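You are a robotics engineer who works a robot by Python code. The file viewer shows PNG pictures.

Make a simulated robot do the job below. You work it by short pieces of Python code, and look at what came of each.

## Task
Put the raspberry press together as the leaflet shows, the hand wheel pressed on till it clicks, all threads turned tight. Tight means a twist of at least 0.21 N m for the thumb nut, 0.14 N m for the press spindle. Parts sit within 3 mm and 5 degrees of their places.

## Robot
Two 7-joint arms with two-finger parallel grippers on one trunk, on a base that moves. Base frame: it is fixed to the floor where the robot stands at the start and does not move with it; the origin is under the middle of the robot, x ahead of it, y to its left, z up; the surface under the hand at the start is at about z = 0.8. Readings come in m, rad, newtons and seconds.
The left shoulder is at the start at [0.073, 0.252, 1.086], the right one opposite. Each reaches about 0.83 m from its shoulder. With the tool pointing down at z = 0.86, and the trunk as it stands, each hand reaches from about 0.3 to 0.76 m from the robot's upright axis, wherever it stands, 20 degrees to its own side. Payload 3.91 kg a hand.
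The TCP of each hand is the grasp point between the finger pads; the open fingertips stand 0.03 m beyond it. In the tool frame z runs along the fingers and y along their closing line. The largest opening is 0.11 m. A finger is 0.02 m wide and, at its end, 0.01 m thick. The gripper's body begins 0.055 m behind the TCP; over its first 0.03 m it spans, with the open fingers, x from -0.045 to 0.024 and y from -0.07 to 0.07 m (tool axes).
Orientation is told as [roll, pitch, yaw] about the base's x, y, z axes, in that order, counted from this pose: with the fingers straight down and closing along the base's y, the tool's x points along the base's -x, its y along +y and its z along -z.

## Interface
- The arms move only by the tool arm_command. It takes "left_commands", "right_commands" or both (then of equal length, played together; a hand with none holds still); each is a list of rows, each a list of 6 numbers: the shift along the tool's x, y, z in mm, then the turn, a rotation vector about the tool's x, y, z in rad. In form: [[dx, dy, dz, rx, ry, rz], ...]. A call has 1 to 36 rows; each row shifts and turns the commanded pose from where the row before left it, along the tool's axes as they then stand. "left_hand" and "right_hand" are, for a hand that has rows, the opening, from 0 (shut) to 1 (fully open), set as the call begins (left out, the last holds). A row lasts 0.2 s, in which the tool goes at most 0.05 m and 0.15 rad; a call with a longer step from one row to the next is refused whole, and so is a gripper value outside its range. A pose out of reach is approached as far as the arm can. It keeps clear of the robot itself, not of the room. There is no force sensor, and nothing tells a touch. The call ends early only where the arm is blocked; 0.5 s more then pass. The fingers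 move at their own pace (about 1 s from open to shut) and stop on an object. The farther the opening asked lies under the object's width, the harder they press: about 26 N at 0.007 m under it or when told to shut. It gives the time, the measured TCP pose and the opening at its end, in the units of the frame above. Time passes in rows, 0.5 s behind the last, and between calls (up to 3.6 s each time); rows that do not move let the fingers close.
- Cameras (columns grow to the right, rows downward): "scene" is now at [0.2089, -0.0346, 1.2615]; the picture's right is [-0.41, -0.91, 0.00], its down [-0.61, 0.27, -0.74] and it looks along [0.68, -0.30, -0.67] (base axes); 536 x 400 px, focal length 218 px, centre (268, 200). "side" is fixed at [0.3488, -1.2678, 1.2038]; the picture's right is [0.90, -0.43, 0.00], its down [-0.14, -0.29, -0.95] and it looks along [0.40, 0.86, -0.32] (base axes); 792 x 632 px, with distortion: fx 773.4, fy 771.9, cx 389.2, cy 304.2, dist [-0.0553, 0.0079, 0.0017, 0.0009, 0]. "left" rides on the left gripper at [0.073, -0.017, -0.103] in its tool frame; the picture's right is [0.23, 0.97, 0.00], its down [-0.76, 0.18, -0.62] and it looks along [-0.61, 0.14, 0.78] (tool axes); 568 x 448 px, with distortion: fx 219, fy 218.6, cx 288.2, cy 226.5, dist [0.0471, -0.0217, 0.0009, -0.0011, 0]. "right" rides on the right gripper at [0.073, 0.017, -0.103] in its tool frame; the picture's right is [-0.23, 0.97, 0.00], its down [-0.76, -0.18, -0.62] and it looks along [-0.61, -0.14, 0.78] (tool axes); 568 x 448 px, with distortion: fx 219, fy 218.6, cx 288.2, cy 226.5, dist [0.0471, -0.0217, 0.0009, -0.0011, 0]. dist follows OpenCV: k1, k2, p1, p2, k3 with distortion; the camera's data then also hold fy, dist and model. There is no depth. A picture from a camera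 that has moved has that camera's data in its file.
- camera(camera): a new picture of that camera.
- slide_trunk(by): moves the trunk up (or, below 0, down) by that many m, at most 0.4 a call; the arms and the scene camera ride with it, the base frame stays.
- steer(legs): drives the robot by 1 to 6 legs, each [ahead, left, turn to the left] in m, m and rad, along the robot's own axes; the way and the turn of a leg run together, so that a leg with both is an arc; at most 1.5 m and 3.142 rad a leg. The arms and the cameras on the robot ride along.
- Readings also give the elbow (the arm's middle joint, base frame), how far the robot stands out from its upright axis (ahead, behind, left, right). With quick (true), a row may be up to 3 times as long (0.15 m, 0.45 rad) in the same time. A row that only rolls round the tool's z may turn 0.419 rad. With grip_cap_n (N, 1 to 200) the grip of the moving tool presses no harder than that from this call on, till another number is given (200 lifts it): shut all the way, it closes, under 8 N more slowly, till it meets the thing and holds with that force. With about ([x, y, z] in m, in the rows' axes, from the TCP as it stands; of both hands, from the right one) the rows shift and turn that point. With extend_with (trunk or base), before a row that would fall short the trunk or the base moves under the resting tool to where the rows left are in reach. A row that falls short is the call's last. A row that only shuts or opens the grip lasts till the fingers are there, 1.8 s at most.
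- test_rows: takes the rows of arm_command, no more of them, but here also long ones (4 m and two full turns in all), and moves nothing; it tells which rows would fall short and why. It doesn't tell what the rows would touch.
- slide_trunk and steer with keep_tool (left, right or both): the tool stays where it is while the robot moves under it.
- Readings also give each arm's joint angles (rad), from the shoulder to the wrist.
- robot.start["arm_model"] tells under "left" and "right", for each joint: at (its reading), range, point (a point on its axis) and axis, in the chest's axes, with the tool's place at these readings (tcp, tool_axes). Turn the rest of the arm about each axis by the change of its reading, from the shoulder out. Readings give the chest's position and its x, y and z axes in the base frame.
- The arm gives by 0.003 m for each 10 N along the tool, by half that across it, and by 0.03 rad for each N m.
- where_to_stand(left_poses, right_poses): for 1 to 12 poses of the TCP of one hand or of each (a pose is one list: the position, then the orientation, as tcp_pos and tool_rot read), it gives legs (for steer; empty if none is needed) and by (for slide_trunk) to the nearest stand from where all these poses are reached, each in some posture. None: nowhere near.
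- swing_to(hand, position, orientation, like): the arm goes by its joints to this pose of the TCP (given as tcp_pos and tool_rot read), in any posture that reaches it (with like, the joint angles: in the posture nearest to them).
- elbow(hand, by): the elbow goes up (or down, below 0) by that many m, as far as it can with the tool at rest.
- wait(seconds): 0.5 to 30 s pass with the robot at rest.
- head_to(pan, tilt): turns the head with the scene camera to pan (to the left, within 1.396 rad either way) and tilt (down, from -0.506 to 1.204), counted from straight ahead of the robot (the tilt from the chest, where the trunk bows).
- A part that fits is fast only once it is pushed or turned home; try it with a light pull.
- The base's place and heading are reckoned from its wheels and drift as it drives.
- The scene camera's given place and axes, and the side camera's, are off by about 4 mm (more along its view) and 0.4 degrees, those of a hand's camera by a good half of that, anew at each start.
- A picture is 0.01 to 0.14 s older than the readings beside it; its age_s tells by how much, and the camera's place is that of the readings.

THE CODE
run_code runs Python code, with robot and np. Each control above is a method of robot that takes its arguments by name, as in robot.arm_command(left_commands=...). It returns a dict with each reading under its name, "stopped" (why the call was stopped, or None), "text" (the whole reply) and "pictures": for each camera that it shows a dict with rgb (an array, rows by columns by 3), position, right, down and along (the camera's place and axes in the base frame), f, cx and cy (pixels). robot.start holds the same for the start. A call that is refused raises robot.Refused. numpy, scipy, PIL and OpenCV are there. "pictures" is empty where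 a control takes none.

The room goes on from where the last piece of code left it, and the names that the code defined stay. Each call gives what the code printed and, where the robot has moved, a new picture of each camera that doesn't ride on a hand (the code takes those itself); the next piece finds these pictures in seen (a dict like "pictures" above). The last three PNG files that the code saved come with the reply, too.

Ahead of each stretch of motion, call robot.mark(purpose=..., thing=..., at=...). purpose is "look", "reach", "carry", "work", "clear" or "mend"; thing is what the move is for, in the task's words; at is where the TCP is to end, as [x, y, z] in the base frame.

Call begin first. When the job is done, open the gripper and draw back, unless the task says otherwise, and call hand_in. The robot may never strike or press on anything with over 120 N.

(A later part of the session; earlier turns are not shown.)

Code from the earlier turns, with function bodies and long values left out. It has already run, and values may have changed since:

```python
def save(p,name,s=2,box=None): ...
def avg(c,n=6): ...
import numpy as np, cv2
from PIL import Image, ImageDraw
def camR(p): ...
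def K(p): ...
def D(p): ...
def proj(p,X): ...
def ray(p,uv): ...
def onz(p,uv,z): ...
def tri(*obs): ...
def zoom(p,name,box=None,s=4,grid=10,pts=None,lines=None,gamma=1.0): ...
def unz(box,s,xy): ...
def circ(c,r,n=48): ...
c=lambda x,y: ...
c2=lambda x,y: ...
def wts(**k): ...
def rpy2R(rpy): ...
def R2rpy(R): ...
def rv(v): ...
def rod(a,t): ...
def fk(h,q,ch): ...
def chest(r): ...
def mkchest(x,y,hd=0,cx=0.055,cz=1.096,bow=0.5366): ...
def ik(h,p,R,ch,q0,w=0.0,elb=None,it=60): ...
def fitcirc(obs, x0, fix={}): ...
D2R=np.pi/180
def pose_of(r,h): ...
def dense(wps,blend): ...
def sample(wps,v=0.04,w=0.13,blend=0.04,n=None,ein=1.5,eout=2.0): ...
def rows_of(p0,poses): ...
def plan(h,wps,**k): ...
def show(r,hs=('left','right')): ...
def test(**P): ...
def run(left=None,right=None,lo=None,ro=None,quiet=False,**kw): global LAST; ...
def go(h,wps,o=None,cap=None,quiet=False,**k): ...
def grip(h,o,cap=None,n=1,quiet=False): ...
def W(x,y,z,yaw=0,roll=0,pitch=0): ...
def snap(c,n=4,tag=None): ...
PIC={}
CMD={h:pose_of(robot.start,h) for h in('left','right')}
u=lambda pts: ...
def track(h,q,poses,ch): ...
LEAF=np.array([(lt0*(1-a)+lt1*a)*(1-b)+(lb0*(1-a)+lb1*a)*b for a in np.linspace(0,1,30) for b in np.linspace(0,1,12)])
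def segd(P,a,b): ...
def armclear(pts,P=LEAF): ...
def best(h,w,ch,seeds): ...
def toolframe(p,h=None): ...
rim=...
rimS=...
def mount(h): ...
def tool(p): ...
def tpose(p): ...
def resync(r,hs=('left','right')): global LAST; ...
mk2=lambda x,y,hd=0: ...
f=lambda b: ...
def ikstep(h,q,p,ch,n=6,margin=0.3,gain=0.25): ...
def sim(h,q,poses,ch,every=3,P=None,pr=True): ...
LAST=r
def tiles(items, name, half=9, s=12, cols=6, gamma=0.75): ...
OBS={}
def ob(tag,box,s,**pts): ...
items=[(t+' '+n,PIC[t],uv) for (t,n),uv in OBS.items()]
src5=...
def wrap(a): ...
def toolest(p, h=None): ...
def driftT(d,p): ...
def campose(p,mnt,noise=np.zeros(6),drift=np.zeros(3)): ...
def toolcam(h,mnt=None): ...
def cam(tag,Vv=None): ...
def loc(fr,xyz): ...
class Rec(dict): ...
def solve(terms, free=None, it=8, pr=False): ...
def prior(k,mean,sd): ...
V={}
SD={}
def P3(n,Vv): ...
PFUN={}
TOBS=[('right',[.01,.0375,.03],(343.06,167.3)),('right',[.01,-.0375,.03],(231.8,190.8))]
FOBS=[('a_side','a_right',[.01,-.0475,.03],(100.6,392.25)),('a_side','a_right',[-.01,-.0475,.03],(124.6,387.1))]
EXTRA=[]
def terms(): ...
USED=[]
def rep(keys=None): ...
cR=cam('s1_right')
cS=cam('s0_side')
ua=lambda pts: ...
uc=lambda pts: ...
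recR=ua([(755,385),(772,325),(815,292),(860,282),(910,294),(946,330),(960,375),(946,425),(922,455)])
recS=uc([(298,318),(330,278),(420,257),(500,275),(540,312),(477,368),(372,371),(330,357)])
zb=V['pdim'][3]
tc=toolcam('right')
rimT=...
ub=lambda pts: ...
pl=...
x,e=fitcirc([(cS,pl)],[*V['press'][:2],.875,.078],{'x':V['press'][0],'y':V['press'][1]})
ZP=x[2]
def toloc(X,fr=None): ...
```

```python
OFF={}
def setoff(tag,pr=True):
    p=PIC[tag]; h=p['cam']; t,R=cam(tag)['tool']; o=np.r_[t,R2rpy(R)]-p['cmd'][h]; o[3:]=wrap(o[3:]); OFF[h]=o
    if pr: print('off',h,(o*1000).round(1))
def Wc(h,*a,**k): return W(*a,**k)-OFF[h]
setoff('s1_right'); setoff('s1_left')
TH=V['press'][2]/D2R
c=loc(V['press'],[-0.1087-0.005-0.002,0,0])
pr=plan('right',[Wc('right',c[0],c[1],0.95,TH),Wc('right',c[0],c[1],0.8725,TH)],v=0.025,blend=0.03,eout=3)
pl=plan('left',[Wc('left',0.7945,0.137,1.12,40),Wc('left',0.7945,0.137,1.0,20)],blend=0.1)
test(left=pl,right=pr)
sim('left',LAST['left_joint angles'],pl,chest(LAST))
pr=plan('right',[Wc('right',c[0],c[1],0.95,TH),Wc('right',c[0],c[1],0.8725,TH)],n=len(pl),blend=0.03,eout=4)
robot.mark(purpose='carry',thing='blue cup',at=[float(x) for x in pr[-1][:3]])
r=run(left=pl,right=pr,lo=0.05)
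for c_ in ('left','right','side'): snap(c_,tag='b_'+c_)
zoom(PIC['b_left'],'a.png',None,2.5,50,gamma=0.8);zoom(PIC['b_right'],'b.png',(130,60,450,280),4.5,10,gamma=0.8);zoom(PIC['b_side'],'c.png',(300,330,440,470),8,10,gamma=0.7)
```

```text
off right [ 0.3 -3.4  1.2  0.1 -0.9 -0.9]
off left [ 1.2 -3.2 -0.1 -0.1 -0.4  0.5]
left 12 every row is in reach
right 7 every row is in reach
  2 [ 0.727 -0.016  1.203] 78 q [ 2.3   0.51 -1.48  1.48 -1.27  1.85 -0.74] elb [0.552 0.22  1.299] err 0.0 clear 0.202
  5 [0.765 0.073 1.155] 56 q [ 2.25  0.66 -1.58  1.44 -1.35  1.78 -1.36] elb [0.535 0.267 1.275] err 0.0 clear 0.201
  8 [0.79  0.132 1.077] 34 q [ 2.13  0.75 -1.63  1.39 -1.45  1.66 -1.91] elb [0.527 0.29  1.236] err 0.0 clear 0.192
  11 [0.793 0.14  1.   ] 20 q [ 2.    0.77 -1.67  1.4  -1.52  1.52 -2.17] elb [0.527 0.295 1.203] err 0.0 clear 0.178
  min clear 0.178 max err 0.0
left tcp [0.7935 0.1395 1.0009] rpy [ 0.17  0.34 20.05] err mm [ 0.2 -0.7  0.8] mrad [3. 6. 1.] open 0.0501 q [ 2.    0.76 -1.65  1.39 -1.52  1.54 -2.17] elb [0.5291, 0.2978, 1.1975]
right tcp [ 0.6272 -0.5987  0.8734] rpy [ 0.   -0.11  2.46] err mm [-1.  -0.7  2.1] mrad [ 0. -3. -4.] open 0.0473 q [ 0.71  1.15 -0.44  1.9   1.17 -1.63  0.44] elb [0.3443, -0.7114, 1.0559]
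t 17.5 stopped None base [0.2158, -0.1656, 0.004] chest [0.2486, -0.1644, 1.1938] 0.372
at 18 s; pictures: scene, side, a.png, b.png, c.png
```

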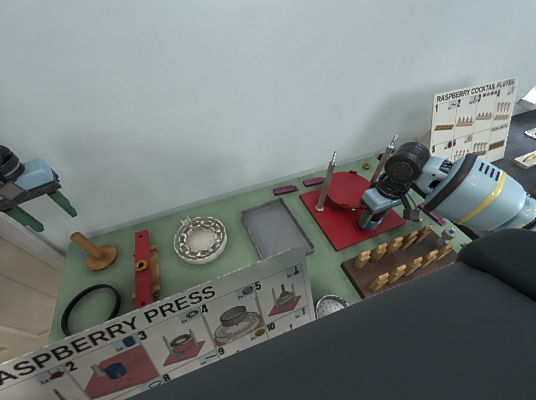

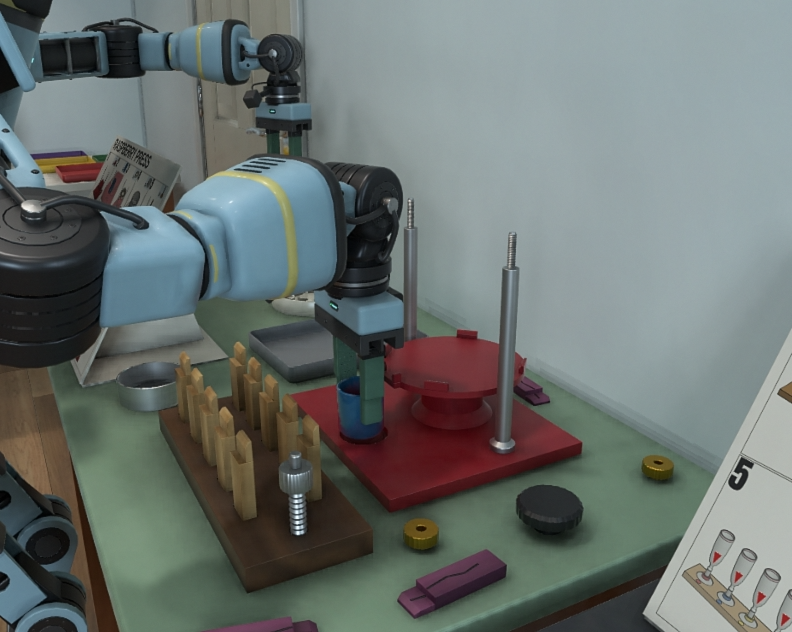

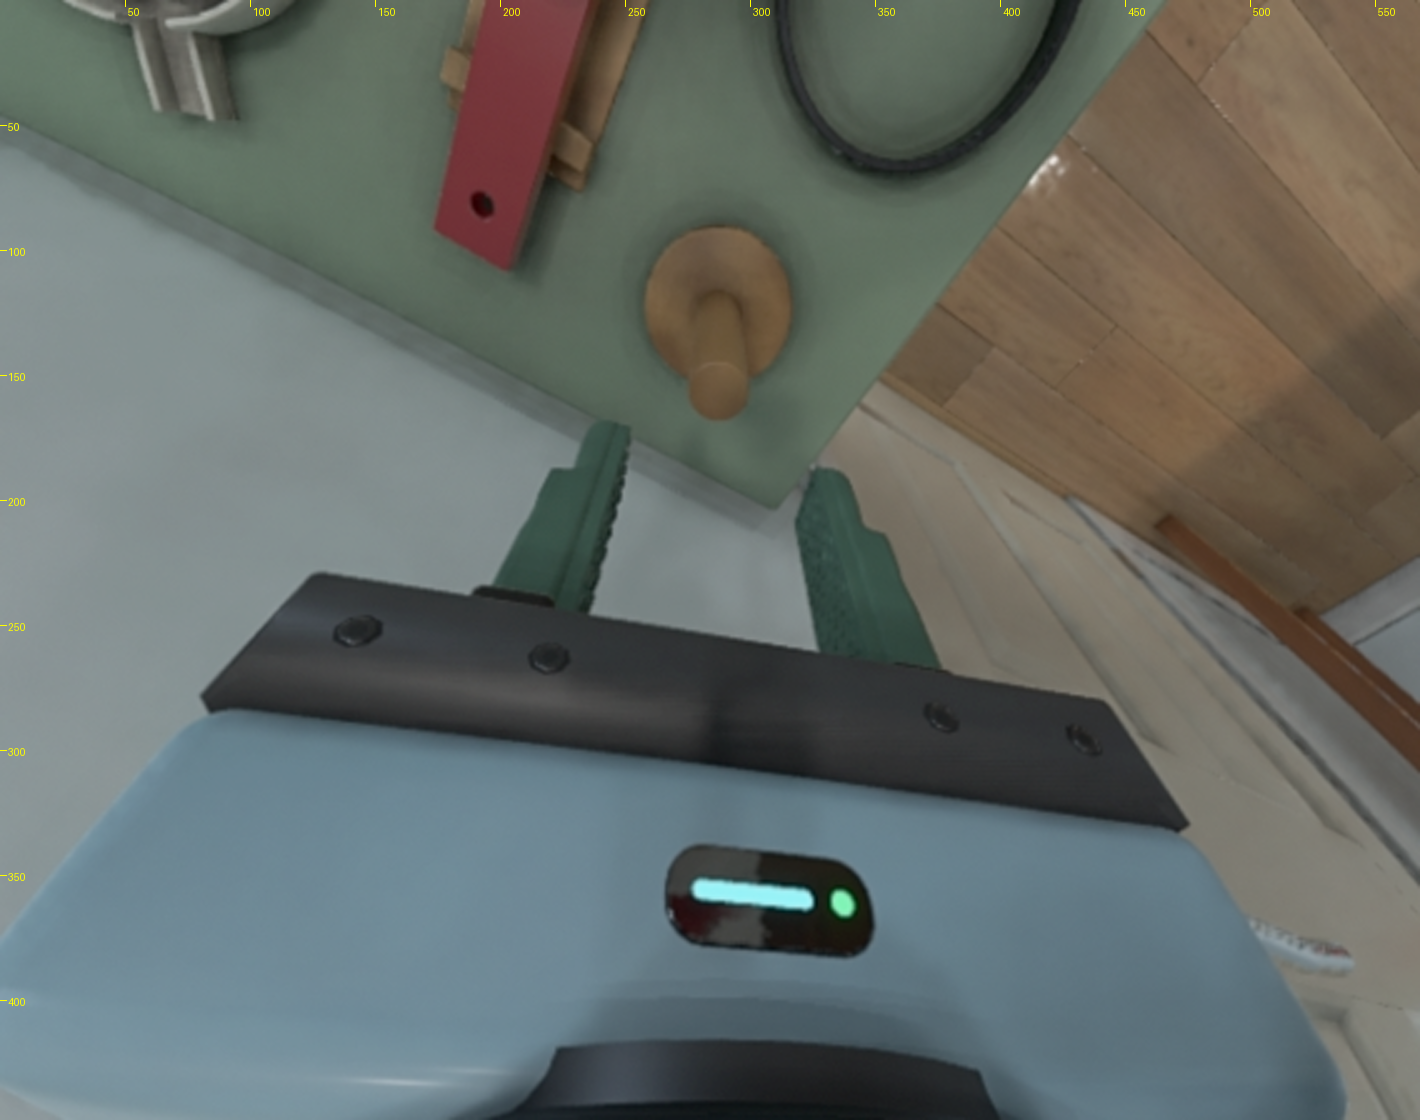

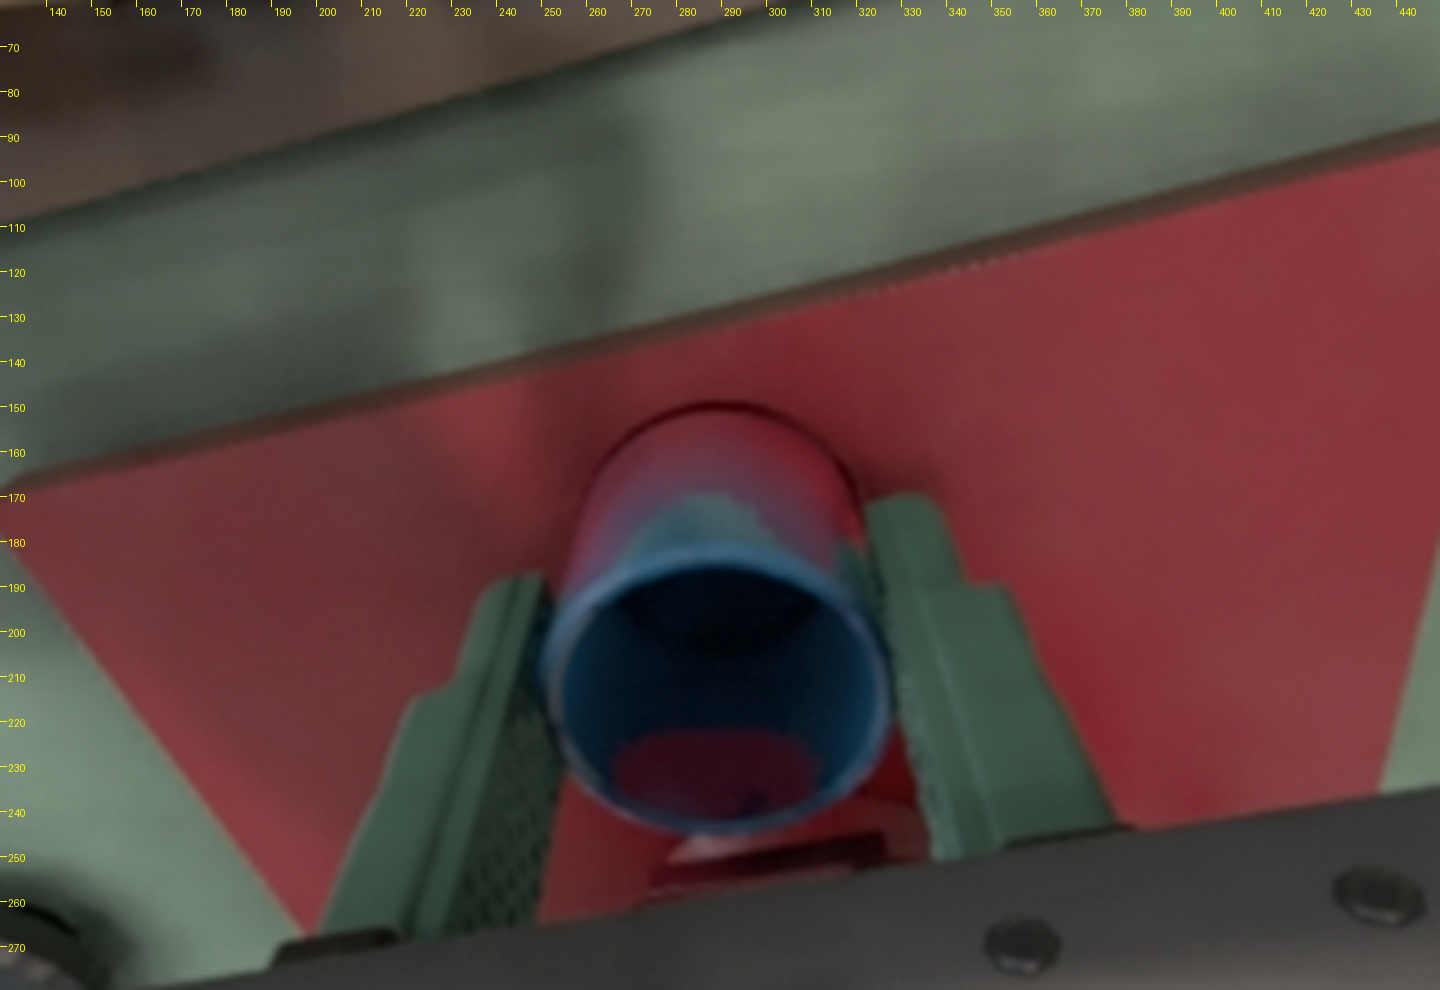

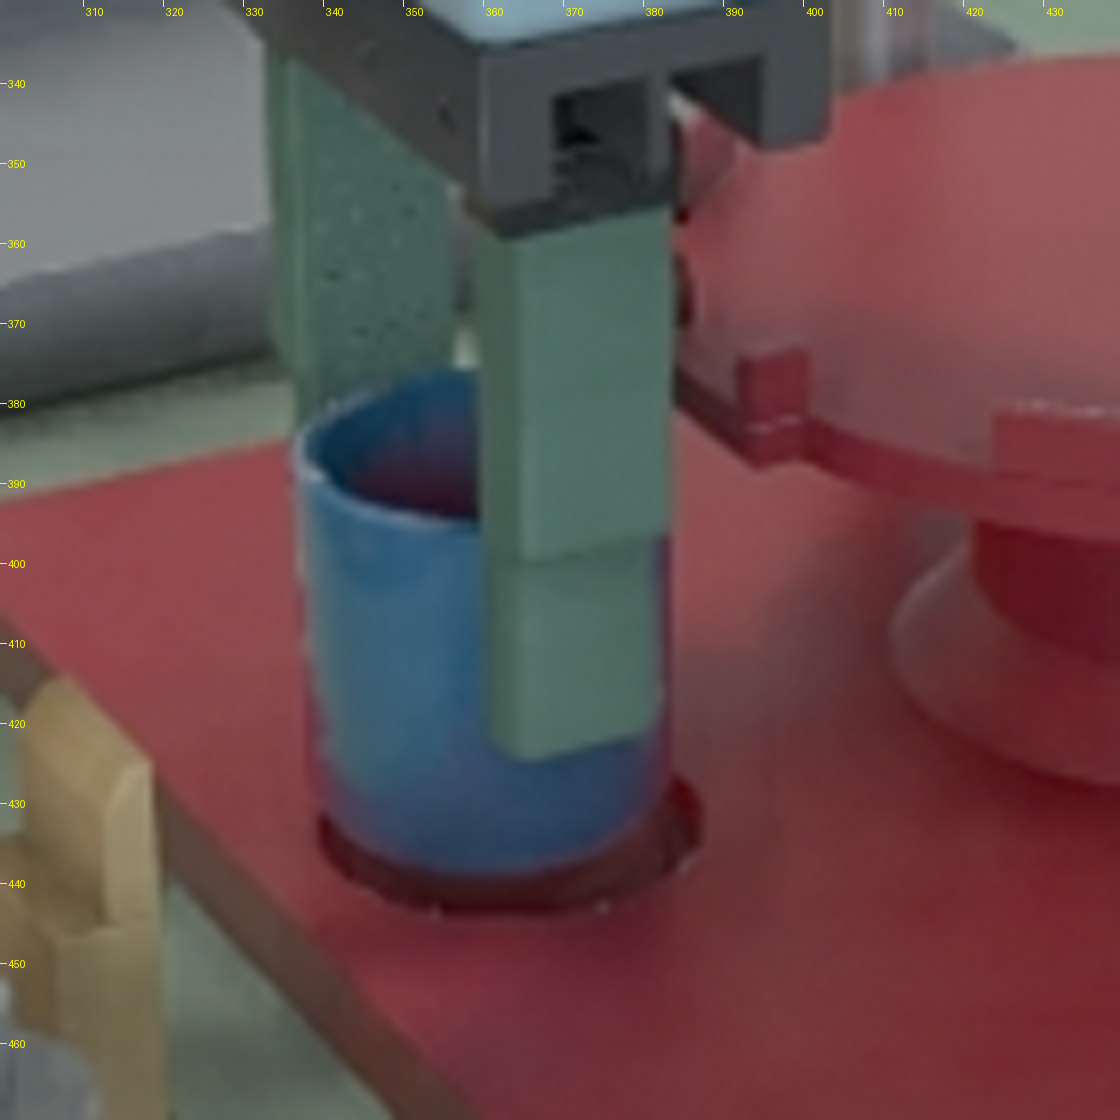

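```python
src6='''
from scipy.ndimage import map_coordinates
def prof(p,uv,nrm,half,tw=1.0,step=0.25):
    im=p['rgb'].astype(float); s=np.arange(-half,half+1e-9,step); tg=np.c_[-nrm[:,1],nrm[:,0]]; acc=0
    for a in np.linspace(-tw,tw,5):
        X=uv[:,None]+s[None,:,None]*nrm[:,None]+a*tg[:,None]
        acc=acc+np.stack([map_coordinates(im[...,c],[X[...,1],X[...,0]],order=3,mode='nearest') for c in range(3)],-1)
    return s,acc/5
def findedge(p,uv,nrm,half=2.5,col=None,minc=4,tw=1.0):
    s,P=prof(p,uv,nrm,half+1,tw); G=(P[:,4:]-P[:,:-4]); s=s[2:-2]
    g=np.linalg.norm(G,axis=2) if col is None else G@(np.array(col,float)/np.linalg.norm(col))
    k=g.argmax(1); ok=(k>0)&(k<len(s)-1)&(g.max(1)>minc); k=np.clip(k,1,len(s)-2); i=np.arange(len(k))
    a,b,c=g[i,k-1],g[i,k],g[i,k+1]; d=0.5*(a-c)/np.minimum(a-2*b+c,-1e-9)
    H,Wd=p['rgb'].shape[:2]; ok&=(uv[:,0]>3)&(uv[:,0]<Wd-4)&(uv[:,1]>3)&(uv[:,1]<H-4)
    return s[k]+d*0.25,ok
class Edge:
    # fn(V,t)->3d points; camf(V)->camera; col: colour step along the normal (normal = tangent turned: (ty,-tx))
    def __init__(s,tag,fn,ts,col=None,sd=0.5,camf=None,minc=4,mask=None):
        s.tag=tag; s.fn=fn; s.ts=np.asarray(ts,float); s.col=col; s.sd=sd; s.minc=minc; s.mask=mask
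        s.camf=camf or (lambda Vv:cam(tag,Vv))
        if camf is None and tag not in USED: USED.append(tag)
    def find(s,half=2.5):
        c=s.camf(V); uv=proj(c,s.fn(V,s.ts)); t=proj(c,s.fn(V,s.ts+1e-4))-uv; t/=np.linalg.norm(t,axis=1)[:,None]
        n=np.c_[t[:,1],-t[:,0]]; d,ok=findedge(PIC[s.tag],uv,n,half,s.col,s.minc)
        if s.mask is not None: ok&=s.mask(uv)
        s.t=s.ts[ok]; s.n=n[ok]; s.uv=(uv+d[:,None]*n)[ok]; s.w=1/s.sd/np.sqrt(max(1,len(s.t)/4)); return s
    def res(s,Vv=None):
        Vv=V if Vv is None else Vv
        if not len(s.t): return np.zeros(0)
        return ((proj(s.camf(Vv),s.fn(Vv,s.t))-s.uv)*s.n).sum(1)
    def __call__(s,Vv):
        r=s.res(Vv); r=r/(1+(r/0.7)**2)**0.35; return r*s.w
def seg(a,b): return lambda Vv,t:(lambda A,B:A+np.asarray(t)[:,None]*(B-A))(P3(a,Vv) if isinstance(a,str) else a(Vv),P3(b,Vv) if isinstance(b,str) else b(Vv))
def cir(f):
    def g(Vv,t):
        c,r=f(Vv); t=np.asarray(t); return np.asarray(c)+r*np.c_[np.cos(t),np.sin(t),0*t]
    return g
def showedges(tag,E,name,box=None,s=3,gamma=0.8):
    E=[e for e in E if e.tag==tag]
    I=zoom(PIC[tag],None,box,s,50 if box is None else 10,gamma=gamma); d=ImageDraw.Draw(I); b=(0,0) if box is None else (max(0,int(round(box[0]))),max(0,int(round(box[1]))))
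    T=lambda uv:((uv[0]-b[0]+.5)*s-.5,(uv[1]-b[1]+.5)*s-.5)
    for e in E:
        for uv in proj(e.camf(V),e.fn(V,e.ts)): x,y=T(uv); d.ellipse([x-1,y-1,x+1,y+1],fill=(0,255,255))
        for uv in e.uv: x,y=T(uv); d.ellipse([x-1,y-1,x+1,y+1],fill=(255,255,0))
    I.save(name)
def fitlocal(E,free,pri=[],halves=(4,2.5,1.5)):
    for hf in halves:
        for e in E: e.find(hf)
        solve(E+pri,free=free,it=4)
    print('n',[len(e.t) for e in E],'rms',[round(float(np.sqrt(np.mean(e.res()**2))),2) if len(e.t) else None for e in E])
def npri(tag,s=1):
    V.setdefault('n_'+tag,np.zeros(6)); return prior('n_'+tag,0,np.array([.0007]*3+[.001]*3)*s)
def handmask(h):
    # True where the picture is not hidden by the gripper's body
    if h=='right': return lambda uv:uv[:,1]<np.where(uv[:,0]<120,400,np.where(uv[:,0]>505,400,285-(uv[:,0]-126)*0.158-4))
    return lambda uv:uv[:,1]<np.where(uv[:,0]<75,400,np.where(uv[:,0]>480,400,228+(uv[:,0]-126)*0.163-4))
'''
open('lib6.py','w').write(src6); exec(src6)
tg='b_right'; pri=[npri(tg)]
E=[Edge(tg,seg('baseFL','baseFR'),np.linspace(.03,.97,30),col=(-1,.3,.3)),Edge(tg,seg('baseFR','baseBR'),np.linspace(.03,.4,12)),Edge(tg,seg('baseFL','baseBL'),np.linspace(.03,.4,12))]
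fitlocal(E,['n_'+tg],pri); print(V['n_'+tg],cam(tg)['tool'][0]); showedges(tg,E,'a.png',(100,60,500,290),3.5)
t,R=cam(tg)['tool']; cup=t+R@[-0.002,0,0.0547]; print('cup bottom local',toloc(cup))
uc=lambda pts:unz((300,330),8,pts)
x,e=fitcirc([(cS,uc([(325,805),(380,850),(470,875),(560,868),(640,828)]))],[*cup,.024],{'z':cup[2],'r':.0235}); print('side',toloc(x[:3]),e)
x,e=fitcirc([(cS,uc([(296,455),(350,398),(450,367),(310,483),(400,517),(470,526)]))],[*cup,.024],{'z':cup[2]+.0495,'r':.024}); print('side',toloc(x[:3]),e)
zoom(PIC['b_left'],'b.png',(230,80,345,200),9,10,gamma=0.9)
```

```text
n [0, 12, 12] rms [None, 0.07, 0.09]
[-0.      0.0003  0.      0.0001 -0.      0.    ] [ 0.6285 -0.6013  0.8724]
cup bottom local [-0.1135  0.0002  0.8177]
side [-0.1098  0.0011  0.8177] 0.5308076722280509
side [-0.1116  0.0007  0.8672] 0.2899603769385184
at 18 s; pictures: a.png, b.png
```

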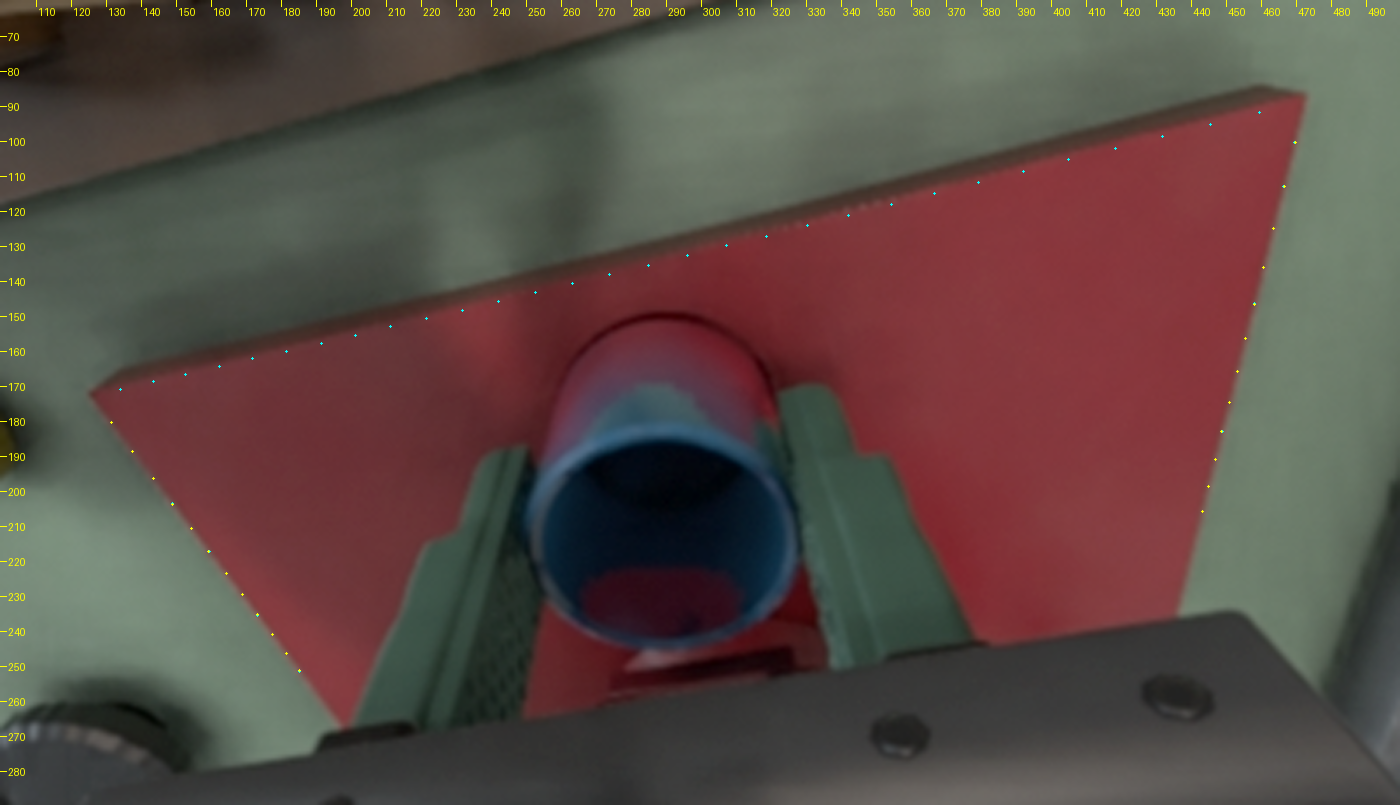

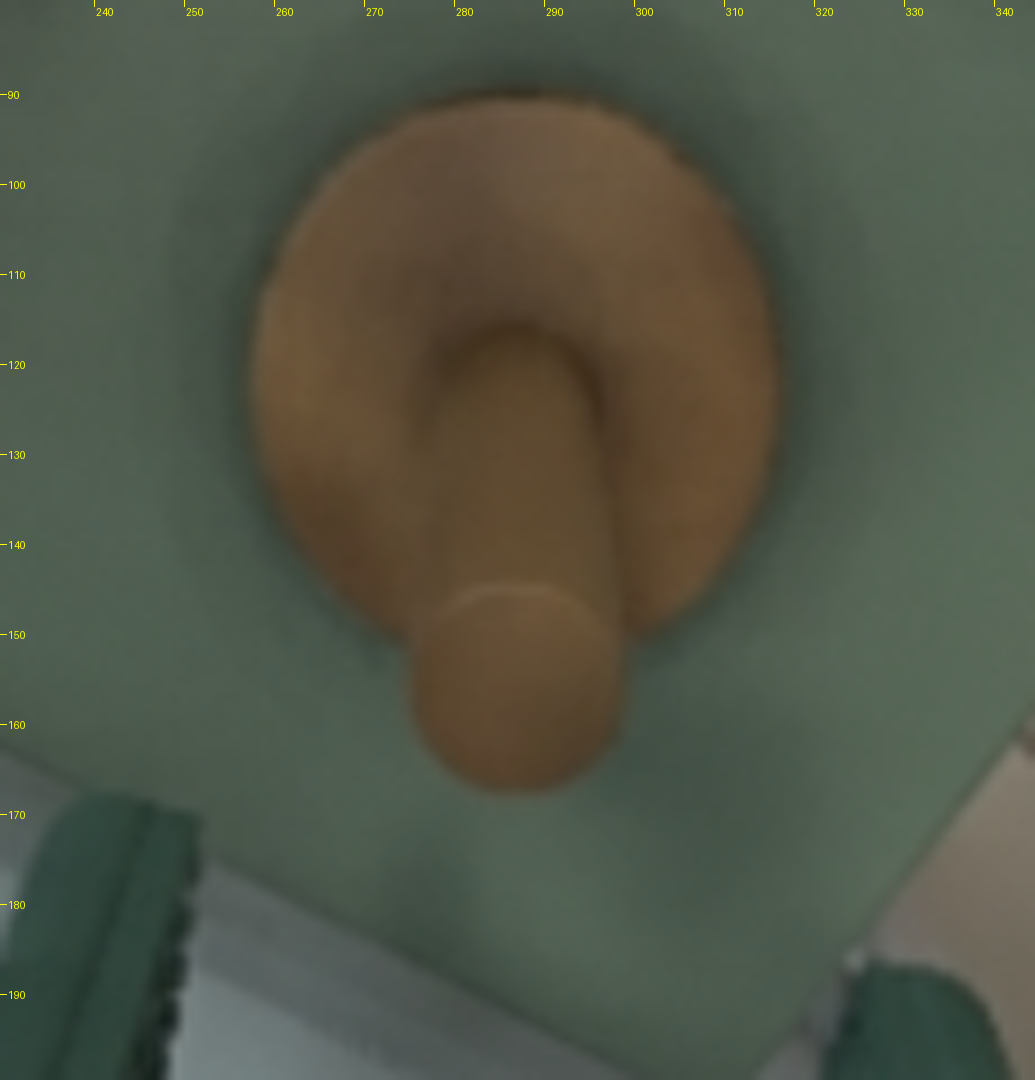

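```python
E[0].col=(1,-.2,-.2)
fitlocal(E,['n_'+tg],pri); EXTRA+=E
ul=lambda pts:unz((230,80),9,pts)
OBS[('b_left','stem')]=ul((519,688)); OBS[('b_left','beamB')]=unz((0,0),2.5,(482,204))
TOBS+=[('left',[.01,-.025,.03],ul((202,817))),('left',[.01,.025,.03],ul((869,961)))]
FOBS+=[('b_side','b_right',[.01,-.0337,.03],uc((512,765))),('b_side','b_right',[-.01,-.0337,.03],uc((660,732)))]
solve(terms(),pr=True); rep(['m_left','m_right','press','pdim','zt','d_1','p_stem'])
t,R=cam('b_right')['tool']; cup=t+R@[-0.002,0,0.0547]; print('cup bottom local',toloc(cup),'recess',V['pdim'][4])
cS=cam('s0_side')
x,e=fitcirc([(cS,uc([(296,455),(350,398),(450,367),(310,483),(400,517),(470,526)]))],[*cup,.024],{'z':cup[2]+.0495,'r':.024}); print('side',toloc(x[:3]),e)
cL=cam('b_left')
print('disc',fitcirc([(cL,ul([(250,370),(290,230),(400,122),(520,95),(650,130),(745,240),(781,390),(745,540),(650,635),(380,630),(285,520)]))],[.79,.137,.806,.036],{'z':.806}))
print('stem',fitcirc([(cL,ul([(410,690),(440,612),(520,581),(600,615),(628,690),(595,765),(518,795),(440,765)]))],[.79,.137,.912,.01],{'z':V['p_stem'][2]}), cL['tool'][0])
setoff('b_right');setoff('b_left')
```

```text
n [30, 12, 12] rms [0.19, 0.07, 0.11]
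cost 83.1 n 325 unknown 141
m_left [ 0.0002  0.0009 -0.0002  0.002  -0.0015  0.002 ] +- [0.5 0.4 0.8 2.2 2.2 2.1]
m_right [ 0.0011  0.0005 -0.0006 -0.0005 -0.0005 -0.005 ] +- [0.4 0.4 0.6 1.8 1.9 1.7]
press [ 0.7428 -0.5953  0.0483] +- [1.  0.8 2.1]
pdim [-0.144   0.0798  0.124   0.8132 -0.1083  0.0945  1.0361  1.0017] +- [0.5 0.8 0.4 0.7 0.6 0.4 0.8 0.8]
zt [0.7992] +- [0.7]
d_1 [ 0.0006 -0.0028  0.0006] +- [0.8 0.9 1.5]
p_stem [0.7915 0.1362 0.9137] +- [1.4 1.1 1.7]
cup bottom local [-0.1117  0.      0.8176] recess -0.10828038315210557
side [-0.1103  0.0028  0.8671] 0.2917723893720786
disc (array([0.7921, 0.1361, 0.806 , 0.0372]), np.float64(0.19426940962993167))
stem (array([0.7919, 0.1362, 0.9137, 0.0107]), np.float64(0.09676522747710646)) [0.7947 0.1375 1.0017]
off right [ 0.9 -2.7  1.   0.8 -3.8 -3.3]
off left [ 1.4 -2.7  1.5  1.9  5.3  1.6]
at 18 s; pictures: none, as the robot has not moved
```

```python
def rel(h,dx=0,dy=0,dz=0,dyaw=0,fr=None,base=None):
    p=(CMD[h] if base is None else base).copy(); d=np.array([dx,dy,dz])
    if fr is not None: d=rv([0,0,fr])@d
    p[:3]+=d; p[5]+=dyaw*D2R; return p
th=V['press'][2]
pl=plan('left',[Wc('left',0.7919,0.1362,0.96,20),Wc('left',0.7919,0.1362,0.916,20)],v=0.025,blend=0.02)
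pr=plan('right',[rel('right',0.0023,0,-0.003,fr=th),rel('right',0.0026,0,-0.009,fr=th)],n=len(pl),blend=0.001)
robot.mark(purpose='carry',thing='blue cup',at=[float(x) for x in pr[-1][:3]])
r=run(left=pl,right=pr)
for c_ in ('left','right','side'): snap(c_,tag='c_'+c_)
zoom(PIC['c_left'],'a.png',(200,90,380,270),5,10,gamma=0.8);zoom(PIC['c_right'],'b.png',(200,110,380,280),5,10,gamma=0.8);zoom(PIC['c_side'],'c.png',(300,350,440,470),8,10,gamma=0.7)
```

```text
left tcp [0.7911 0.1376 0.9156] rpy [-0.11 -0.17 20.17] err mm [ 0.6 -1.3  1.1] mrad [-0.  2.  5.] open 0.0501 q [ 1.85  0.76 -1.68  1.38 -1.6   1.39 -2.16] elb [0.5312, 0.2925, 1.1597]
right tcp [ 0.6314 -0.5981  0.8635] rpy [0.   0.   2.46] err mm [ 0.6 -0.2  1.2] mrad [ 0. -1. -4.] open 0.0473 q [ 0.71  1.13 -0.45  1.87  1.15 -1.62  0.42] elb [0.3433, -0.7102, 1.0538]
t 19.1 stopped None base [0.2159, -0.1656, 0.004] chest [0.2487, -0.1645, 1.1938] 0.372
at 19 s; pictures: scene, side, a.png, b.png, c.png
```

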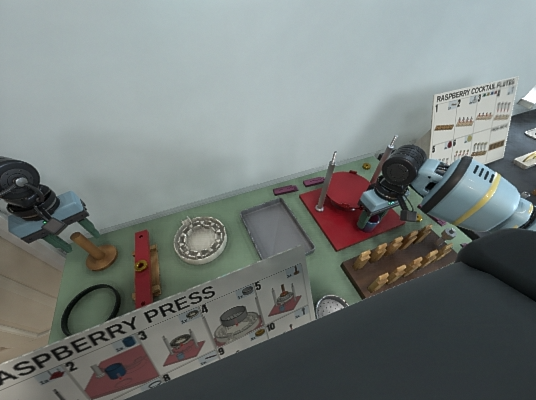

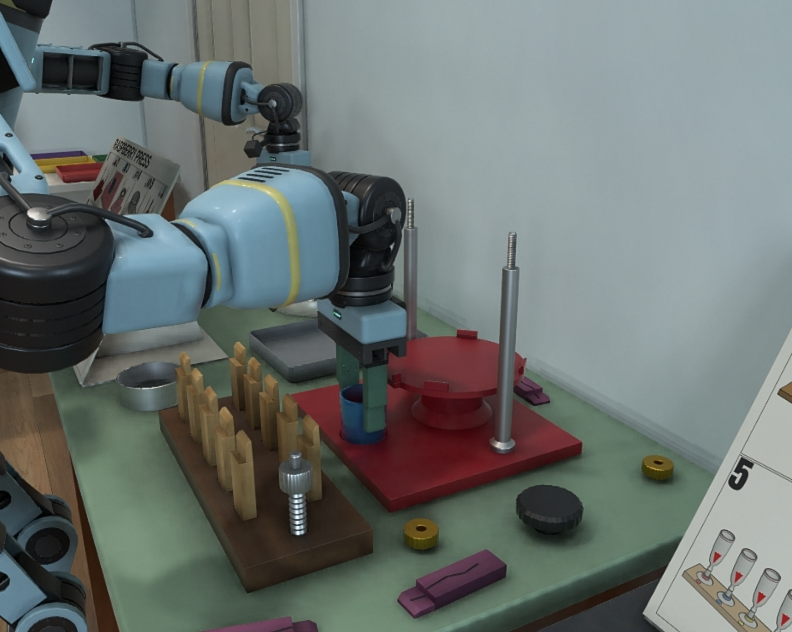

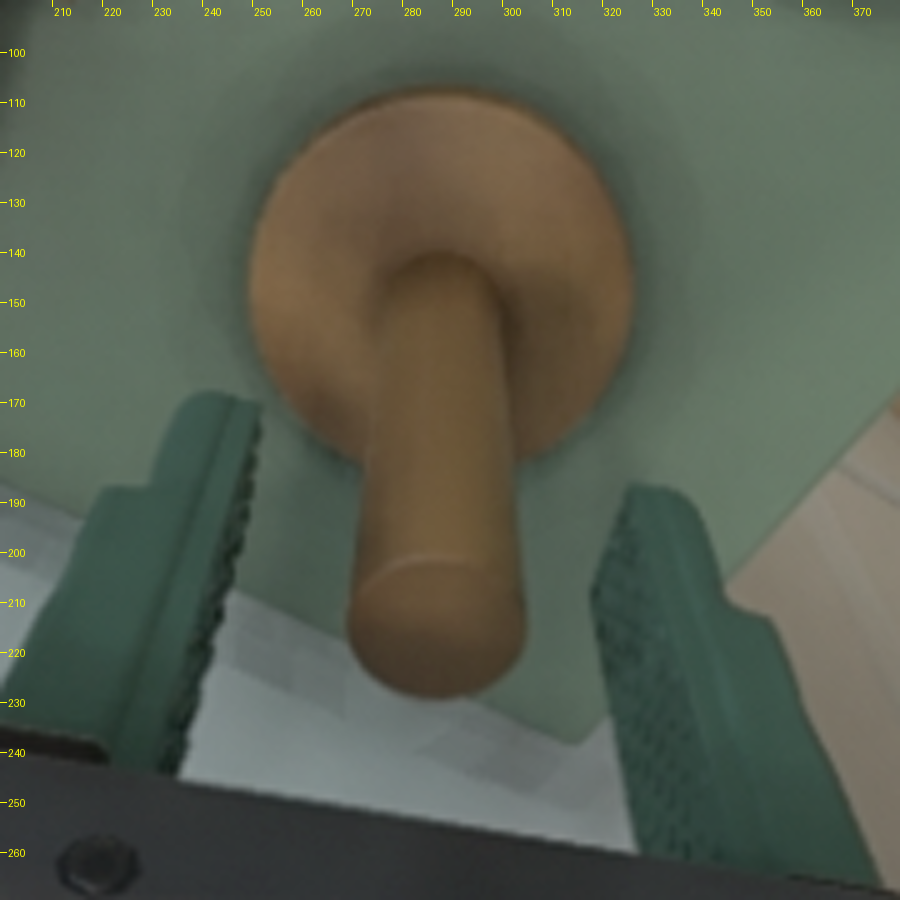

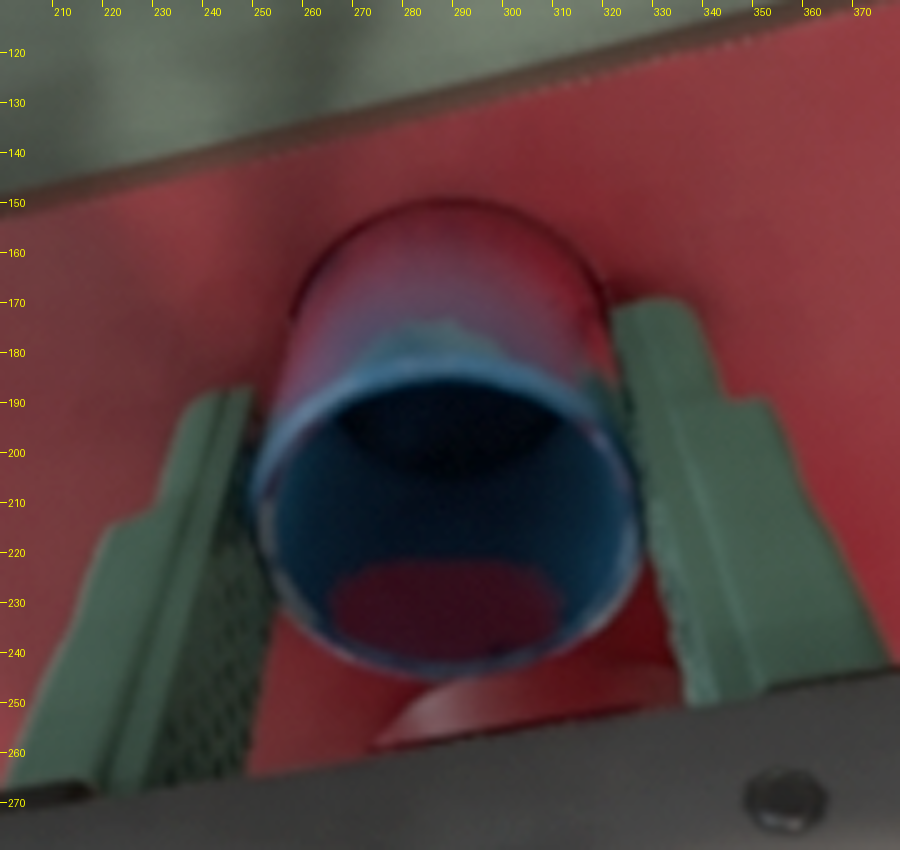

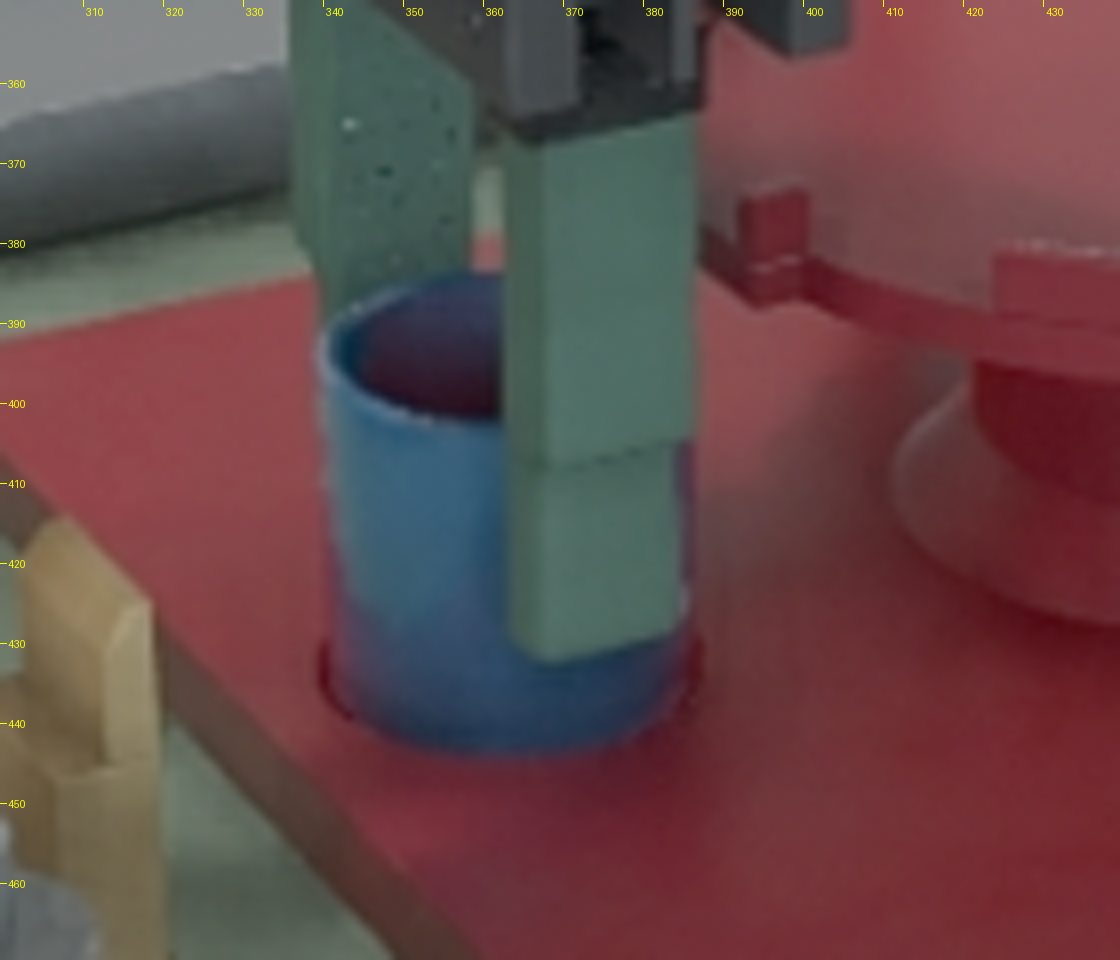

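```python
robot.mark(purpose='clear',thing='blue cup',at=[float(x) for x in CMD['right'][:3]])
r=run(left=[CMD['left']],right=[CMD['right']],lo=0.0,ro=0.062,grip_cap_n=25)
ut=lambda pts:unz((205,0),11,pts)
cL1=cam('s1_left')
wed=onz(cL1,ut([(385,735),(478,942),(637,1050),(812,1035),(945,900),(988,672),(915,440),(740,300),(535,320),(397,490)]),0.818)
inn=onz(cL1,ut([(470,817),(573,952),(718,997),(848,930),(925,773),(910,583),(803,425),(643,375),(497,460),(436,628)]),0.818)
out=onz(cL1,ut([(390,865),(535,1045),(728,1097),(905,1008),(1012,798),(1000,537),(853,313),(628,241),(428,360),(343,603)]),0.818)
for n,X,a0 in (('wedge',wed,0),('inner',inn,18),('outer',out,18)):
    c=X.mean(0); d=X-c; an=np.degrees(np.arctan2(d[:,1],d[:,0]))
    print(n,c,np.linalg.norm(d,axis=1).mean().round(4),np.round((an-a0-36*np.arange(10)+180)%360-180,1))
print('rim',fitcirc([(cL1,ut([(650,118),(450,195),(330,325),(265,520),(330,915),(480,1100),(720,1183),(900,1115),(1050,925),(1101,690),(1060,460),(900,218)]))],[.755,-.124,.825,.072],{'z':.825}))
print('spout',onz(cL1,ut([(105,672),(143,845),(255,660),(295,825)]),0.817))
```

```text
left tcp [0.7918 0.1395 0.916 ] rpy [ 0.   -0.34 19.88] err mm [1.3 0.6 1.5] mrad [ 2. -1. -0.] open 0.0211 q [ 1.85  0.76 -1.68  1.39 -1.61  1.39 -2.16] elb [0.5327, 0.2966, 1.1615]
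right tcp [ 0.6315 -0.5981  0.8635] rpy [ 0.   -0.11  2.46] err mm [ 0.7 -0.2  1.2] mrad [ 0. -3. -4.] open 0.0614 q [ 0.71  1.13 -0.45  1.87  1.15 -1.62  0.42] elb [0.3433, -0.7102, 1.0538]
t 19.9 stopped None base [0.2159, -0.1656, 0.004] chest [0.2485, -0.1645, 1.1938] 0.372
wedge [ 0.7542 -0.1258  0.818 ] 0.0526 [23.1 23.1 22.8 23.1 22.5 23.  22.8 22.7 23.2 22.8]
inner [ 0.7544 -0.1257  0.818 ] 0.0424 [22.6 22.2 23.1 22.9 23.4 22.6 22.9 23.2 24.1 22.5]
outer [ 0.7543 -0.1255  0.818 ] 0.0583 [23.1 22.5 22.7 23.  23.6 22.6 22.9 23.  23.1 22.7]
rim (array([ 0.7539, -0.1256,  0.825 ,  0.0709]), np.float64(0.22627747971602105))
spout [[ 0.8494 -0.0985  0.817 ]
 [ 0.8405 -0.0759  0.817 ]
 [ 0.8253 -0.1083  0.817 ]
 [ 0.8154 -0.0874  0.817 ]]
at 20 s; pictures: scene, side
```

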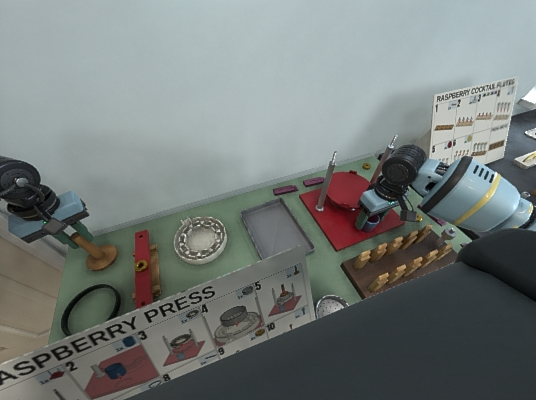

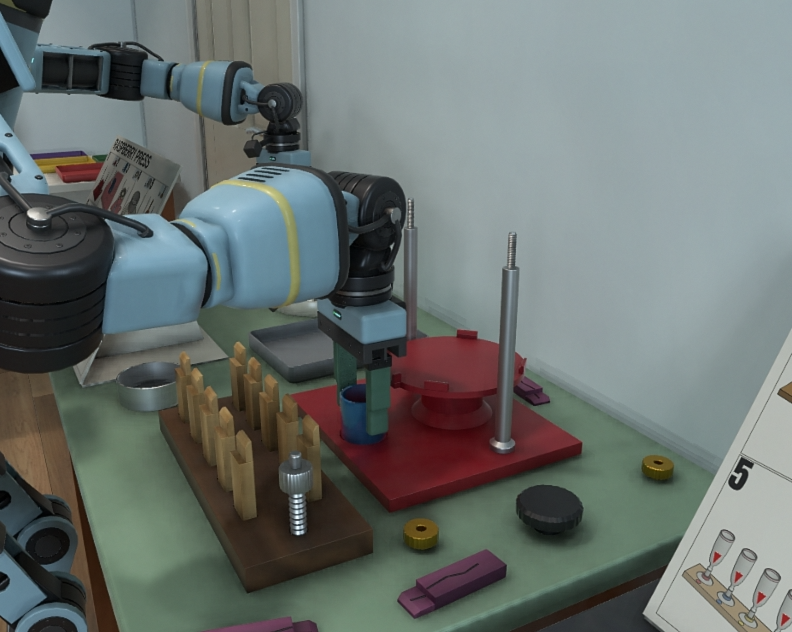

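```python
V['tray0']=np.array([0.7543,-0.1257,22.9*D2R])
g=loc(V['tray0'],[0.056*np.cos(198*D2R),0.056*np.sin(198*D2R),0]); gy=22.9+198-270; print(g,gy)
POST=np.array([loc(V['press'],[0,s*0.0945,z]) for s in(1,-1) for z in np.linspace(0.82,1.036,12)])
LEAF[:,2]-=0.003
ch=chest(LAST); q0=np.array(LAST['right_joint angles'])
for zz in (0.98,1.06):
    wp=[rel('right',dz=0.075),Wc('right',0.635,-0.42,zz,-5),Wc('right',g[0],g[1],zz,gy),Wc('right',g[0],g[1],0.837,gy)]
    pr=plan('right',wp,blend=[0.04,0.1,0.05]); print(zz); sim('right',q0,pr,ch,every=4)
for ez in (1.15,1.2):
    q1,e,pts=ik('right',CMD['right'][:3],rpy2R(CMD['right'][3:]),ch,q0,elb=ez); print('elbow',pts[3],q1)
    wp=[rel('right',dz=0.075),Wc('right',0.635,-0.42,0.96,-5),Wc('right',g[0],g[1],0.96,gy),Wc('right',g[0],g[1],0.837,gy)]
    sim('right',q1,plan('right',wp,blend=[0.04,0.1,0.05]),ch,every=4)
```

```text
[ 0.712  -0.1624  0.    ] -49.099999999999994
0.98
  3 [ 0.632 -0.535  0.952] 0 q [ 0.98  1.08 -0.53  2.04  1.26 -1.87  0.69] elb [ 0.386 -0.702  1.061] err 0.0 clear 0.265
  7 [ 0.647 -0.381  0.977] -12 q [ 1.38  0.76 -0.94  2.05  1.31 -1.94  1.33] elb [ 0.495 -0.628  1.065] err 0.0 clear 0.175
  11 [ 0.69  -0.229  0.979] -37 q [ 1.64  0.36 -1.24  1.72  1.32 -1.83  1.92] elb [ 0.576 -0.508  1.099] err 0.0 clear 0.145
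  15 [ 0.711 -0.16   0.875] -49 q [ 1.55  0.15 -1.4   1.41  1.18 -1.61  2.06] elb [ 0.577 -0.438  1.064] err 0.0 clear 0.107
  17 [ 0.711 -0.16   0.836] -49 q [ 1.5   0.14 -1.43  1.35  1.13 -1.54  2.04] elb [ 0.57  -0.434  1.047] err 0.0 clear 0.104
  min clear 0.104 max err 0.0
1.06
  3 [ 0.632 -0.55   0.97 ] 1 q [ 1.    1.11 -0.5   2.03  1.31 -1.89  0.65] elb [ 0.382 -0.709  1.072] err 0.0 clear 0.283
  7 [ 0.641 -0.414  1.045] -8 q [ 1.57  0.87 -0.95  2.07  1.51 -1.97  1.26] elb [ 0.49  -0.656  1.118] err 0.0 clear 0.231
  11 [ 0.68  -0.264  1.059] -31 q [ 1.87  0.48 -1.29  1.8   1.57 -1.83  1.86] elb [ 0.576 -0.544  1.172] err 0.0 clear 0.205
  15 [ 0.711 -0.16   0.992] -49 q [ 1.85  0.18 -1.45  1.48  1.47 -1.66  2.15] elb [ 0.599 -0.446  1.158] err 0.0 clear 0.159
  19 [ 0.711 -0.16   0.846] -49 q [ 1.63  0.15 -1.6   1.36  1.29 -1.44  2.09] elb [ 0.584 -0.437  1.084] err 0.0 clear 0.111
  20 [ 0.711 -0.16   0.836] -49 q [ 1.62  0.15 -1.61  1.35  1.28 -1.42  2.08] elb [ 0.583 -0.435  1.08 ] err 0.0 clear 0.11
  min clear 0.11 max err 0.0
elbow [ 0.3706 -0.7321  1.1498] [ 1.6091  1.3247 -1.5942  1.8723  1.3847 -1.2667  0.53  ]
  3 [ 0.632 -0.537  0.945] 0 q [ 1.75  1.28 -1.51  2.03  1.47 -1.49  0.76] elb [ 0.39  -0.726  1.164] err 0.0 clear 0.265
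  7 [ 0.646 -0.387  0.958] -11 q [ 1.78  0.89 -1.5   2.05  1.46 -1.57  1.36] elb [ 0.496 -0.657  1.151] err 0.0 clear 0.17
  11 [ 0.687 -0.241  0.959] -35 q [ 1.79  0.44 -1.49  1.75  1.44 -1.61  1.91] elb [ 0.578 -0.53   1.141] err 0.0 clear 0.155
  15 [ 0.711 -0.16   0.874] -49 q [ 1.67  0.16 -1.57  1.4   1.32 -1.48  2.11] elb [ 0.588 -0.441  1.098] err 0.0 clear 0.117
  17 [ 0.711 -0.16   0.836] -49 q [ 1.62  0.15 -1.61  1.35  1.28 -1.42  2.08] elb [ 0.583 -0.435  1.08 ] err 0.0 clear 0.11
  min clear 0.11 max err 0.0
elbow [ 0.3921 -0.7261  1.2   ] [ 2.2126  1.2544 -2.3212  1.8723  1.5021 -1.0767  0.5564]
  3 [ 0.632 -0.537  0.945] 0 q [ 2.35  1.22 -2.21  2.03  1.58 -1.28  0.77] elb [ 0.401 -0.721  1.224] err 0.0 clear 0.265
  7 [ 0.646 -0.387  0.958] -11 q [ 2.28  0.81 -2.11  2.05  1.65 -1.21  1.36] elb [ 0.506 -0.64   1.255] err 0.0 clear 0.17
  11 [ 0.687 -0.241  0.959] -35 q [ 2.2   0.37 -2.01  1.75  1.77 -1.19  1.9 ] elb [ 0.58  -0.51   1.256] err 0.0 clear 0.178
  15 [ 0.711 -0.16   0.874] -49 q [ 2.01  0.08 -2.06  1.4   1.74 -1.11  2.12] elb [ 0.601 -0.416  1.196] err 0.0 clear 0.147
  17 [ 0.711 -0.16   0.836] -49 q [ 1.94  0.05 -2.09  1.35  1.7  -1.06  2.11] elb [ 0.601 -0.408  1.172] err 0.0 clear 0.131
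  min clear 0.131 max err 0.0
at 20 s; pictures: none, as the robot has not moved
```

```python
pr=plan('right',[rel('right',dz=0.075),Wc('right',0.635,-0.42,0.98,-5),Wc('right',g[0],g[1],0.98,gy),Wc('right',g[0],g[1],0.92,gy)],blend=[0.04,0.1,0.05])
pl=plan('left',[rel('left',dz=0.1),Wc('left',0.75,0.137,1.16,30)],n=len(pr),blend=0.08,ein=3)
test(left=pl,right=pr)
robot.mark(purpose='reach',thing='juice tray',at=[float(x) for x in pr[-1][:3]])
r=run(left=pl,right=pr)
for c_ in ('left','right','side','scene'): snap(c_,tag='d_'+c_)
zoom(PIC['d_left'],'a.png',(200,90,380,270),5,10,gamma=0.8);zoom(PIC['d_right'],'b.png',None,2.7,50,gamma=0.9);zoom(PIC['d_scene'],'c.png',(100,80,450,330),4,50,gamma=0.8)
```

```text
left 16 every row is in reach
right 16 every row is in reach
left tcp [0.748  0.1388 1.1581] rpy [ 0.   -0.34 30.02] err mm [-0.6 -0.9 -0.4] mrad [ 2. -1.  2.] open 0.0211 q [ 2.22  0.82 -1.52  1.51 -1.39  1.84 -1.9 ] elb [0.5042, 0.3109, 1.2645]
right tcp [ 0.7102 -0.1598  0.919 ] rpy [ -0.11   0.4  -48.82] err mm [-0.9 -0.2 -0. ] mrad [-1.  3.  2.] open 0.0614 q [ 1.63  0.16 -1.4   1.45  1.26 -1.65  2.09] elb [0.5842, -0.439, 1.0916]
t 23.6 stopped None base [0.2159, -0.1656, 0.004] chest [0.2479, -0.1645, 1.1974] 0.366
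at 24 s; pictures: scene, side, a.png, b.png, c.png
```

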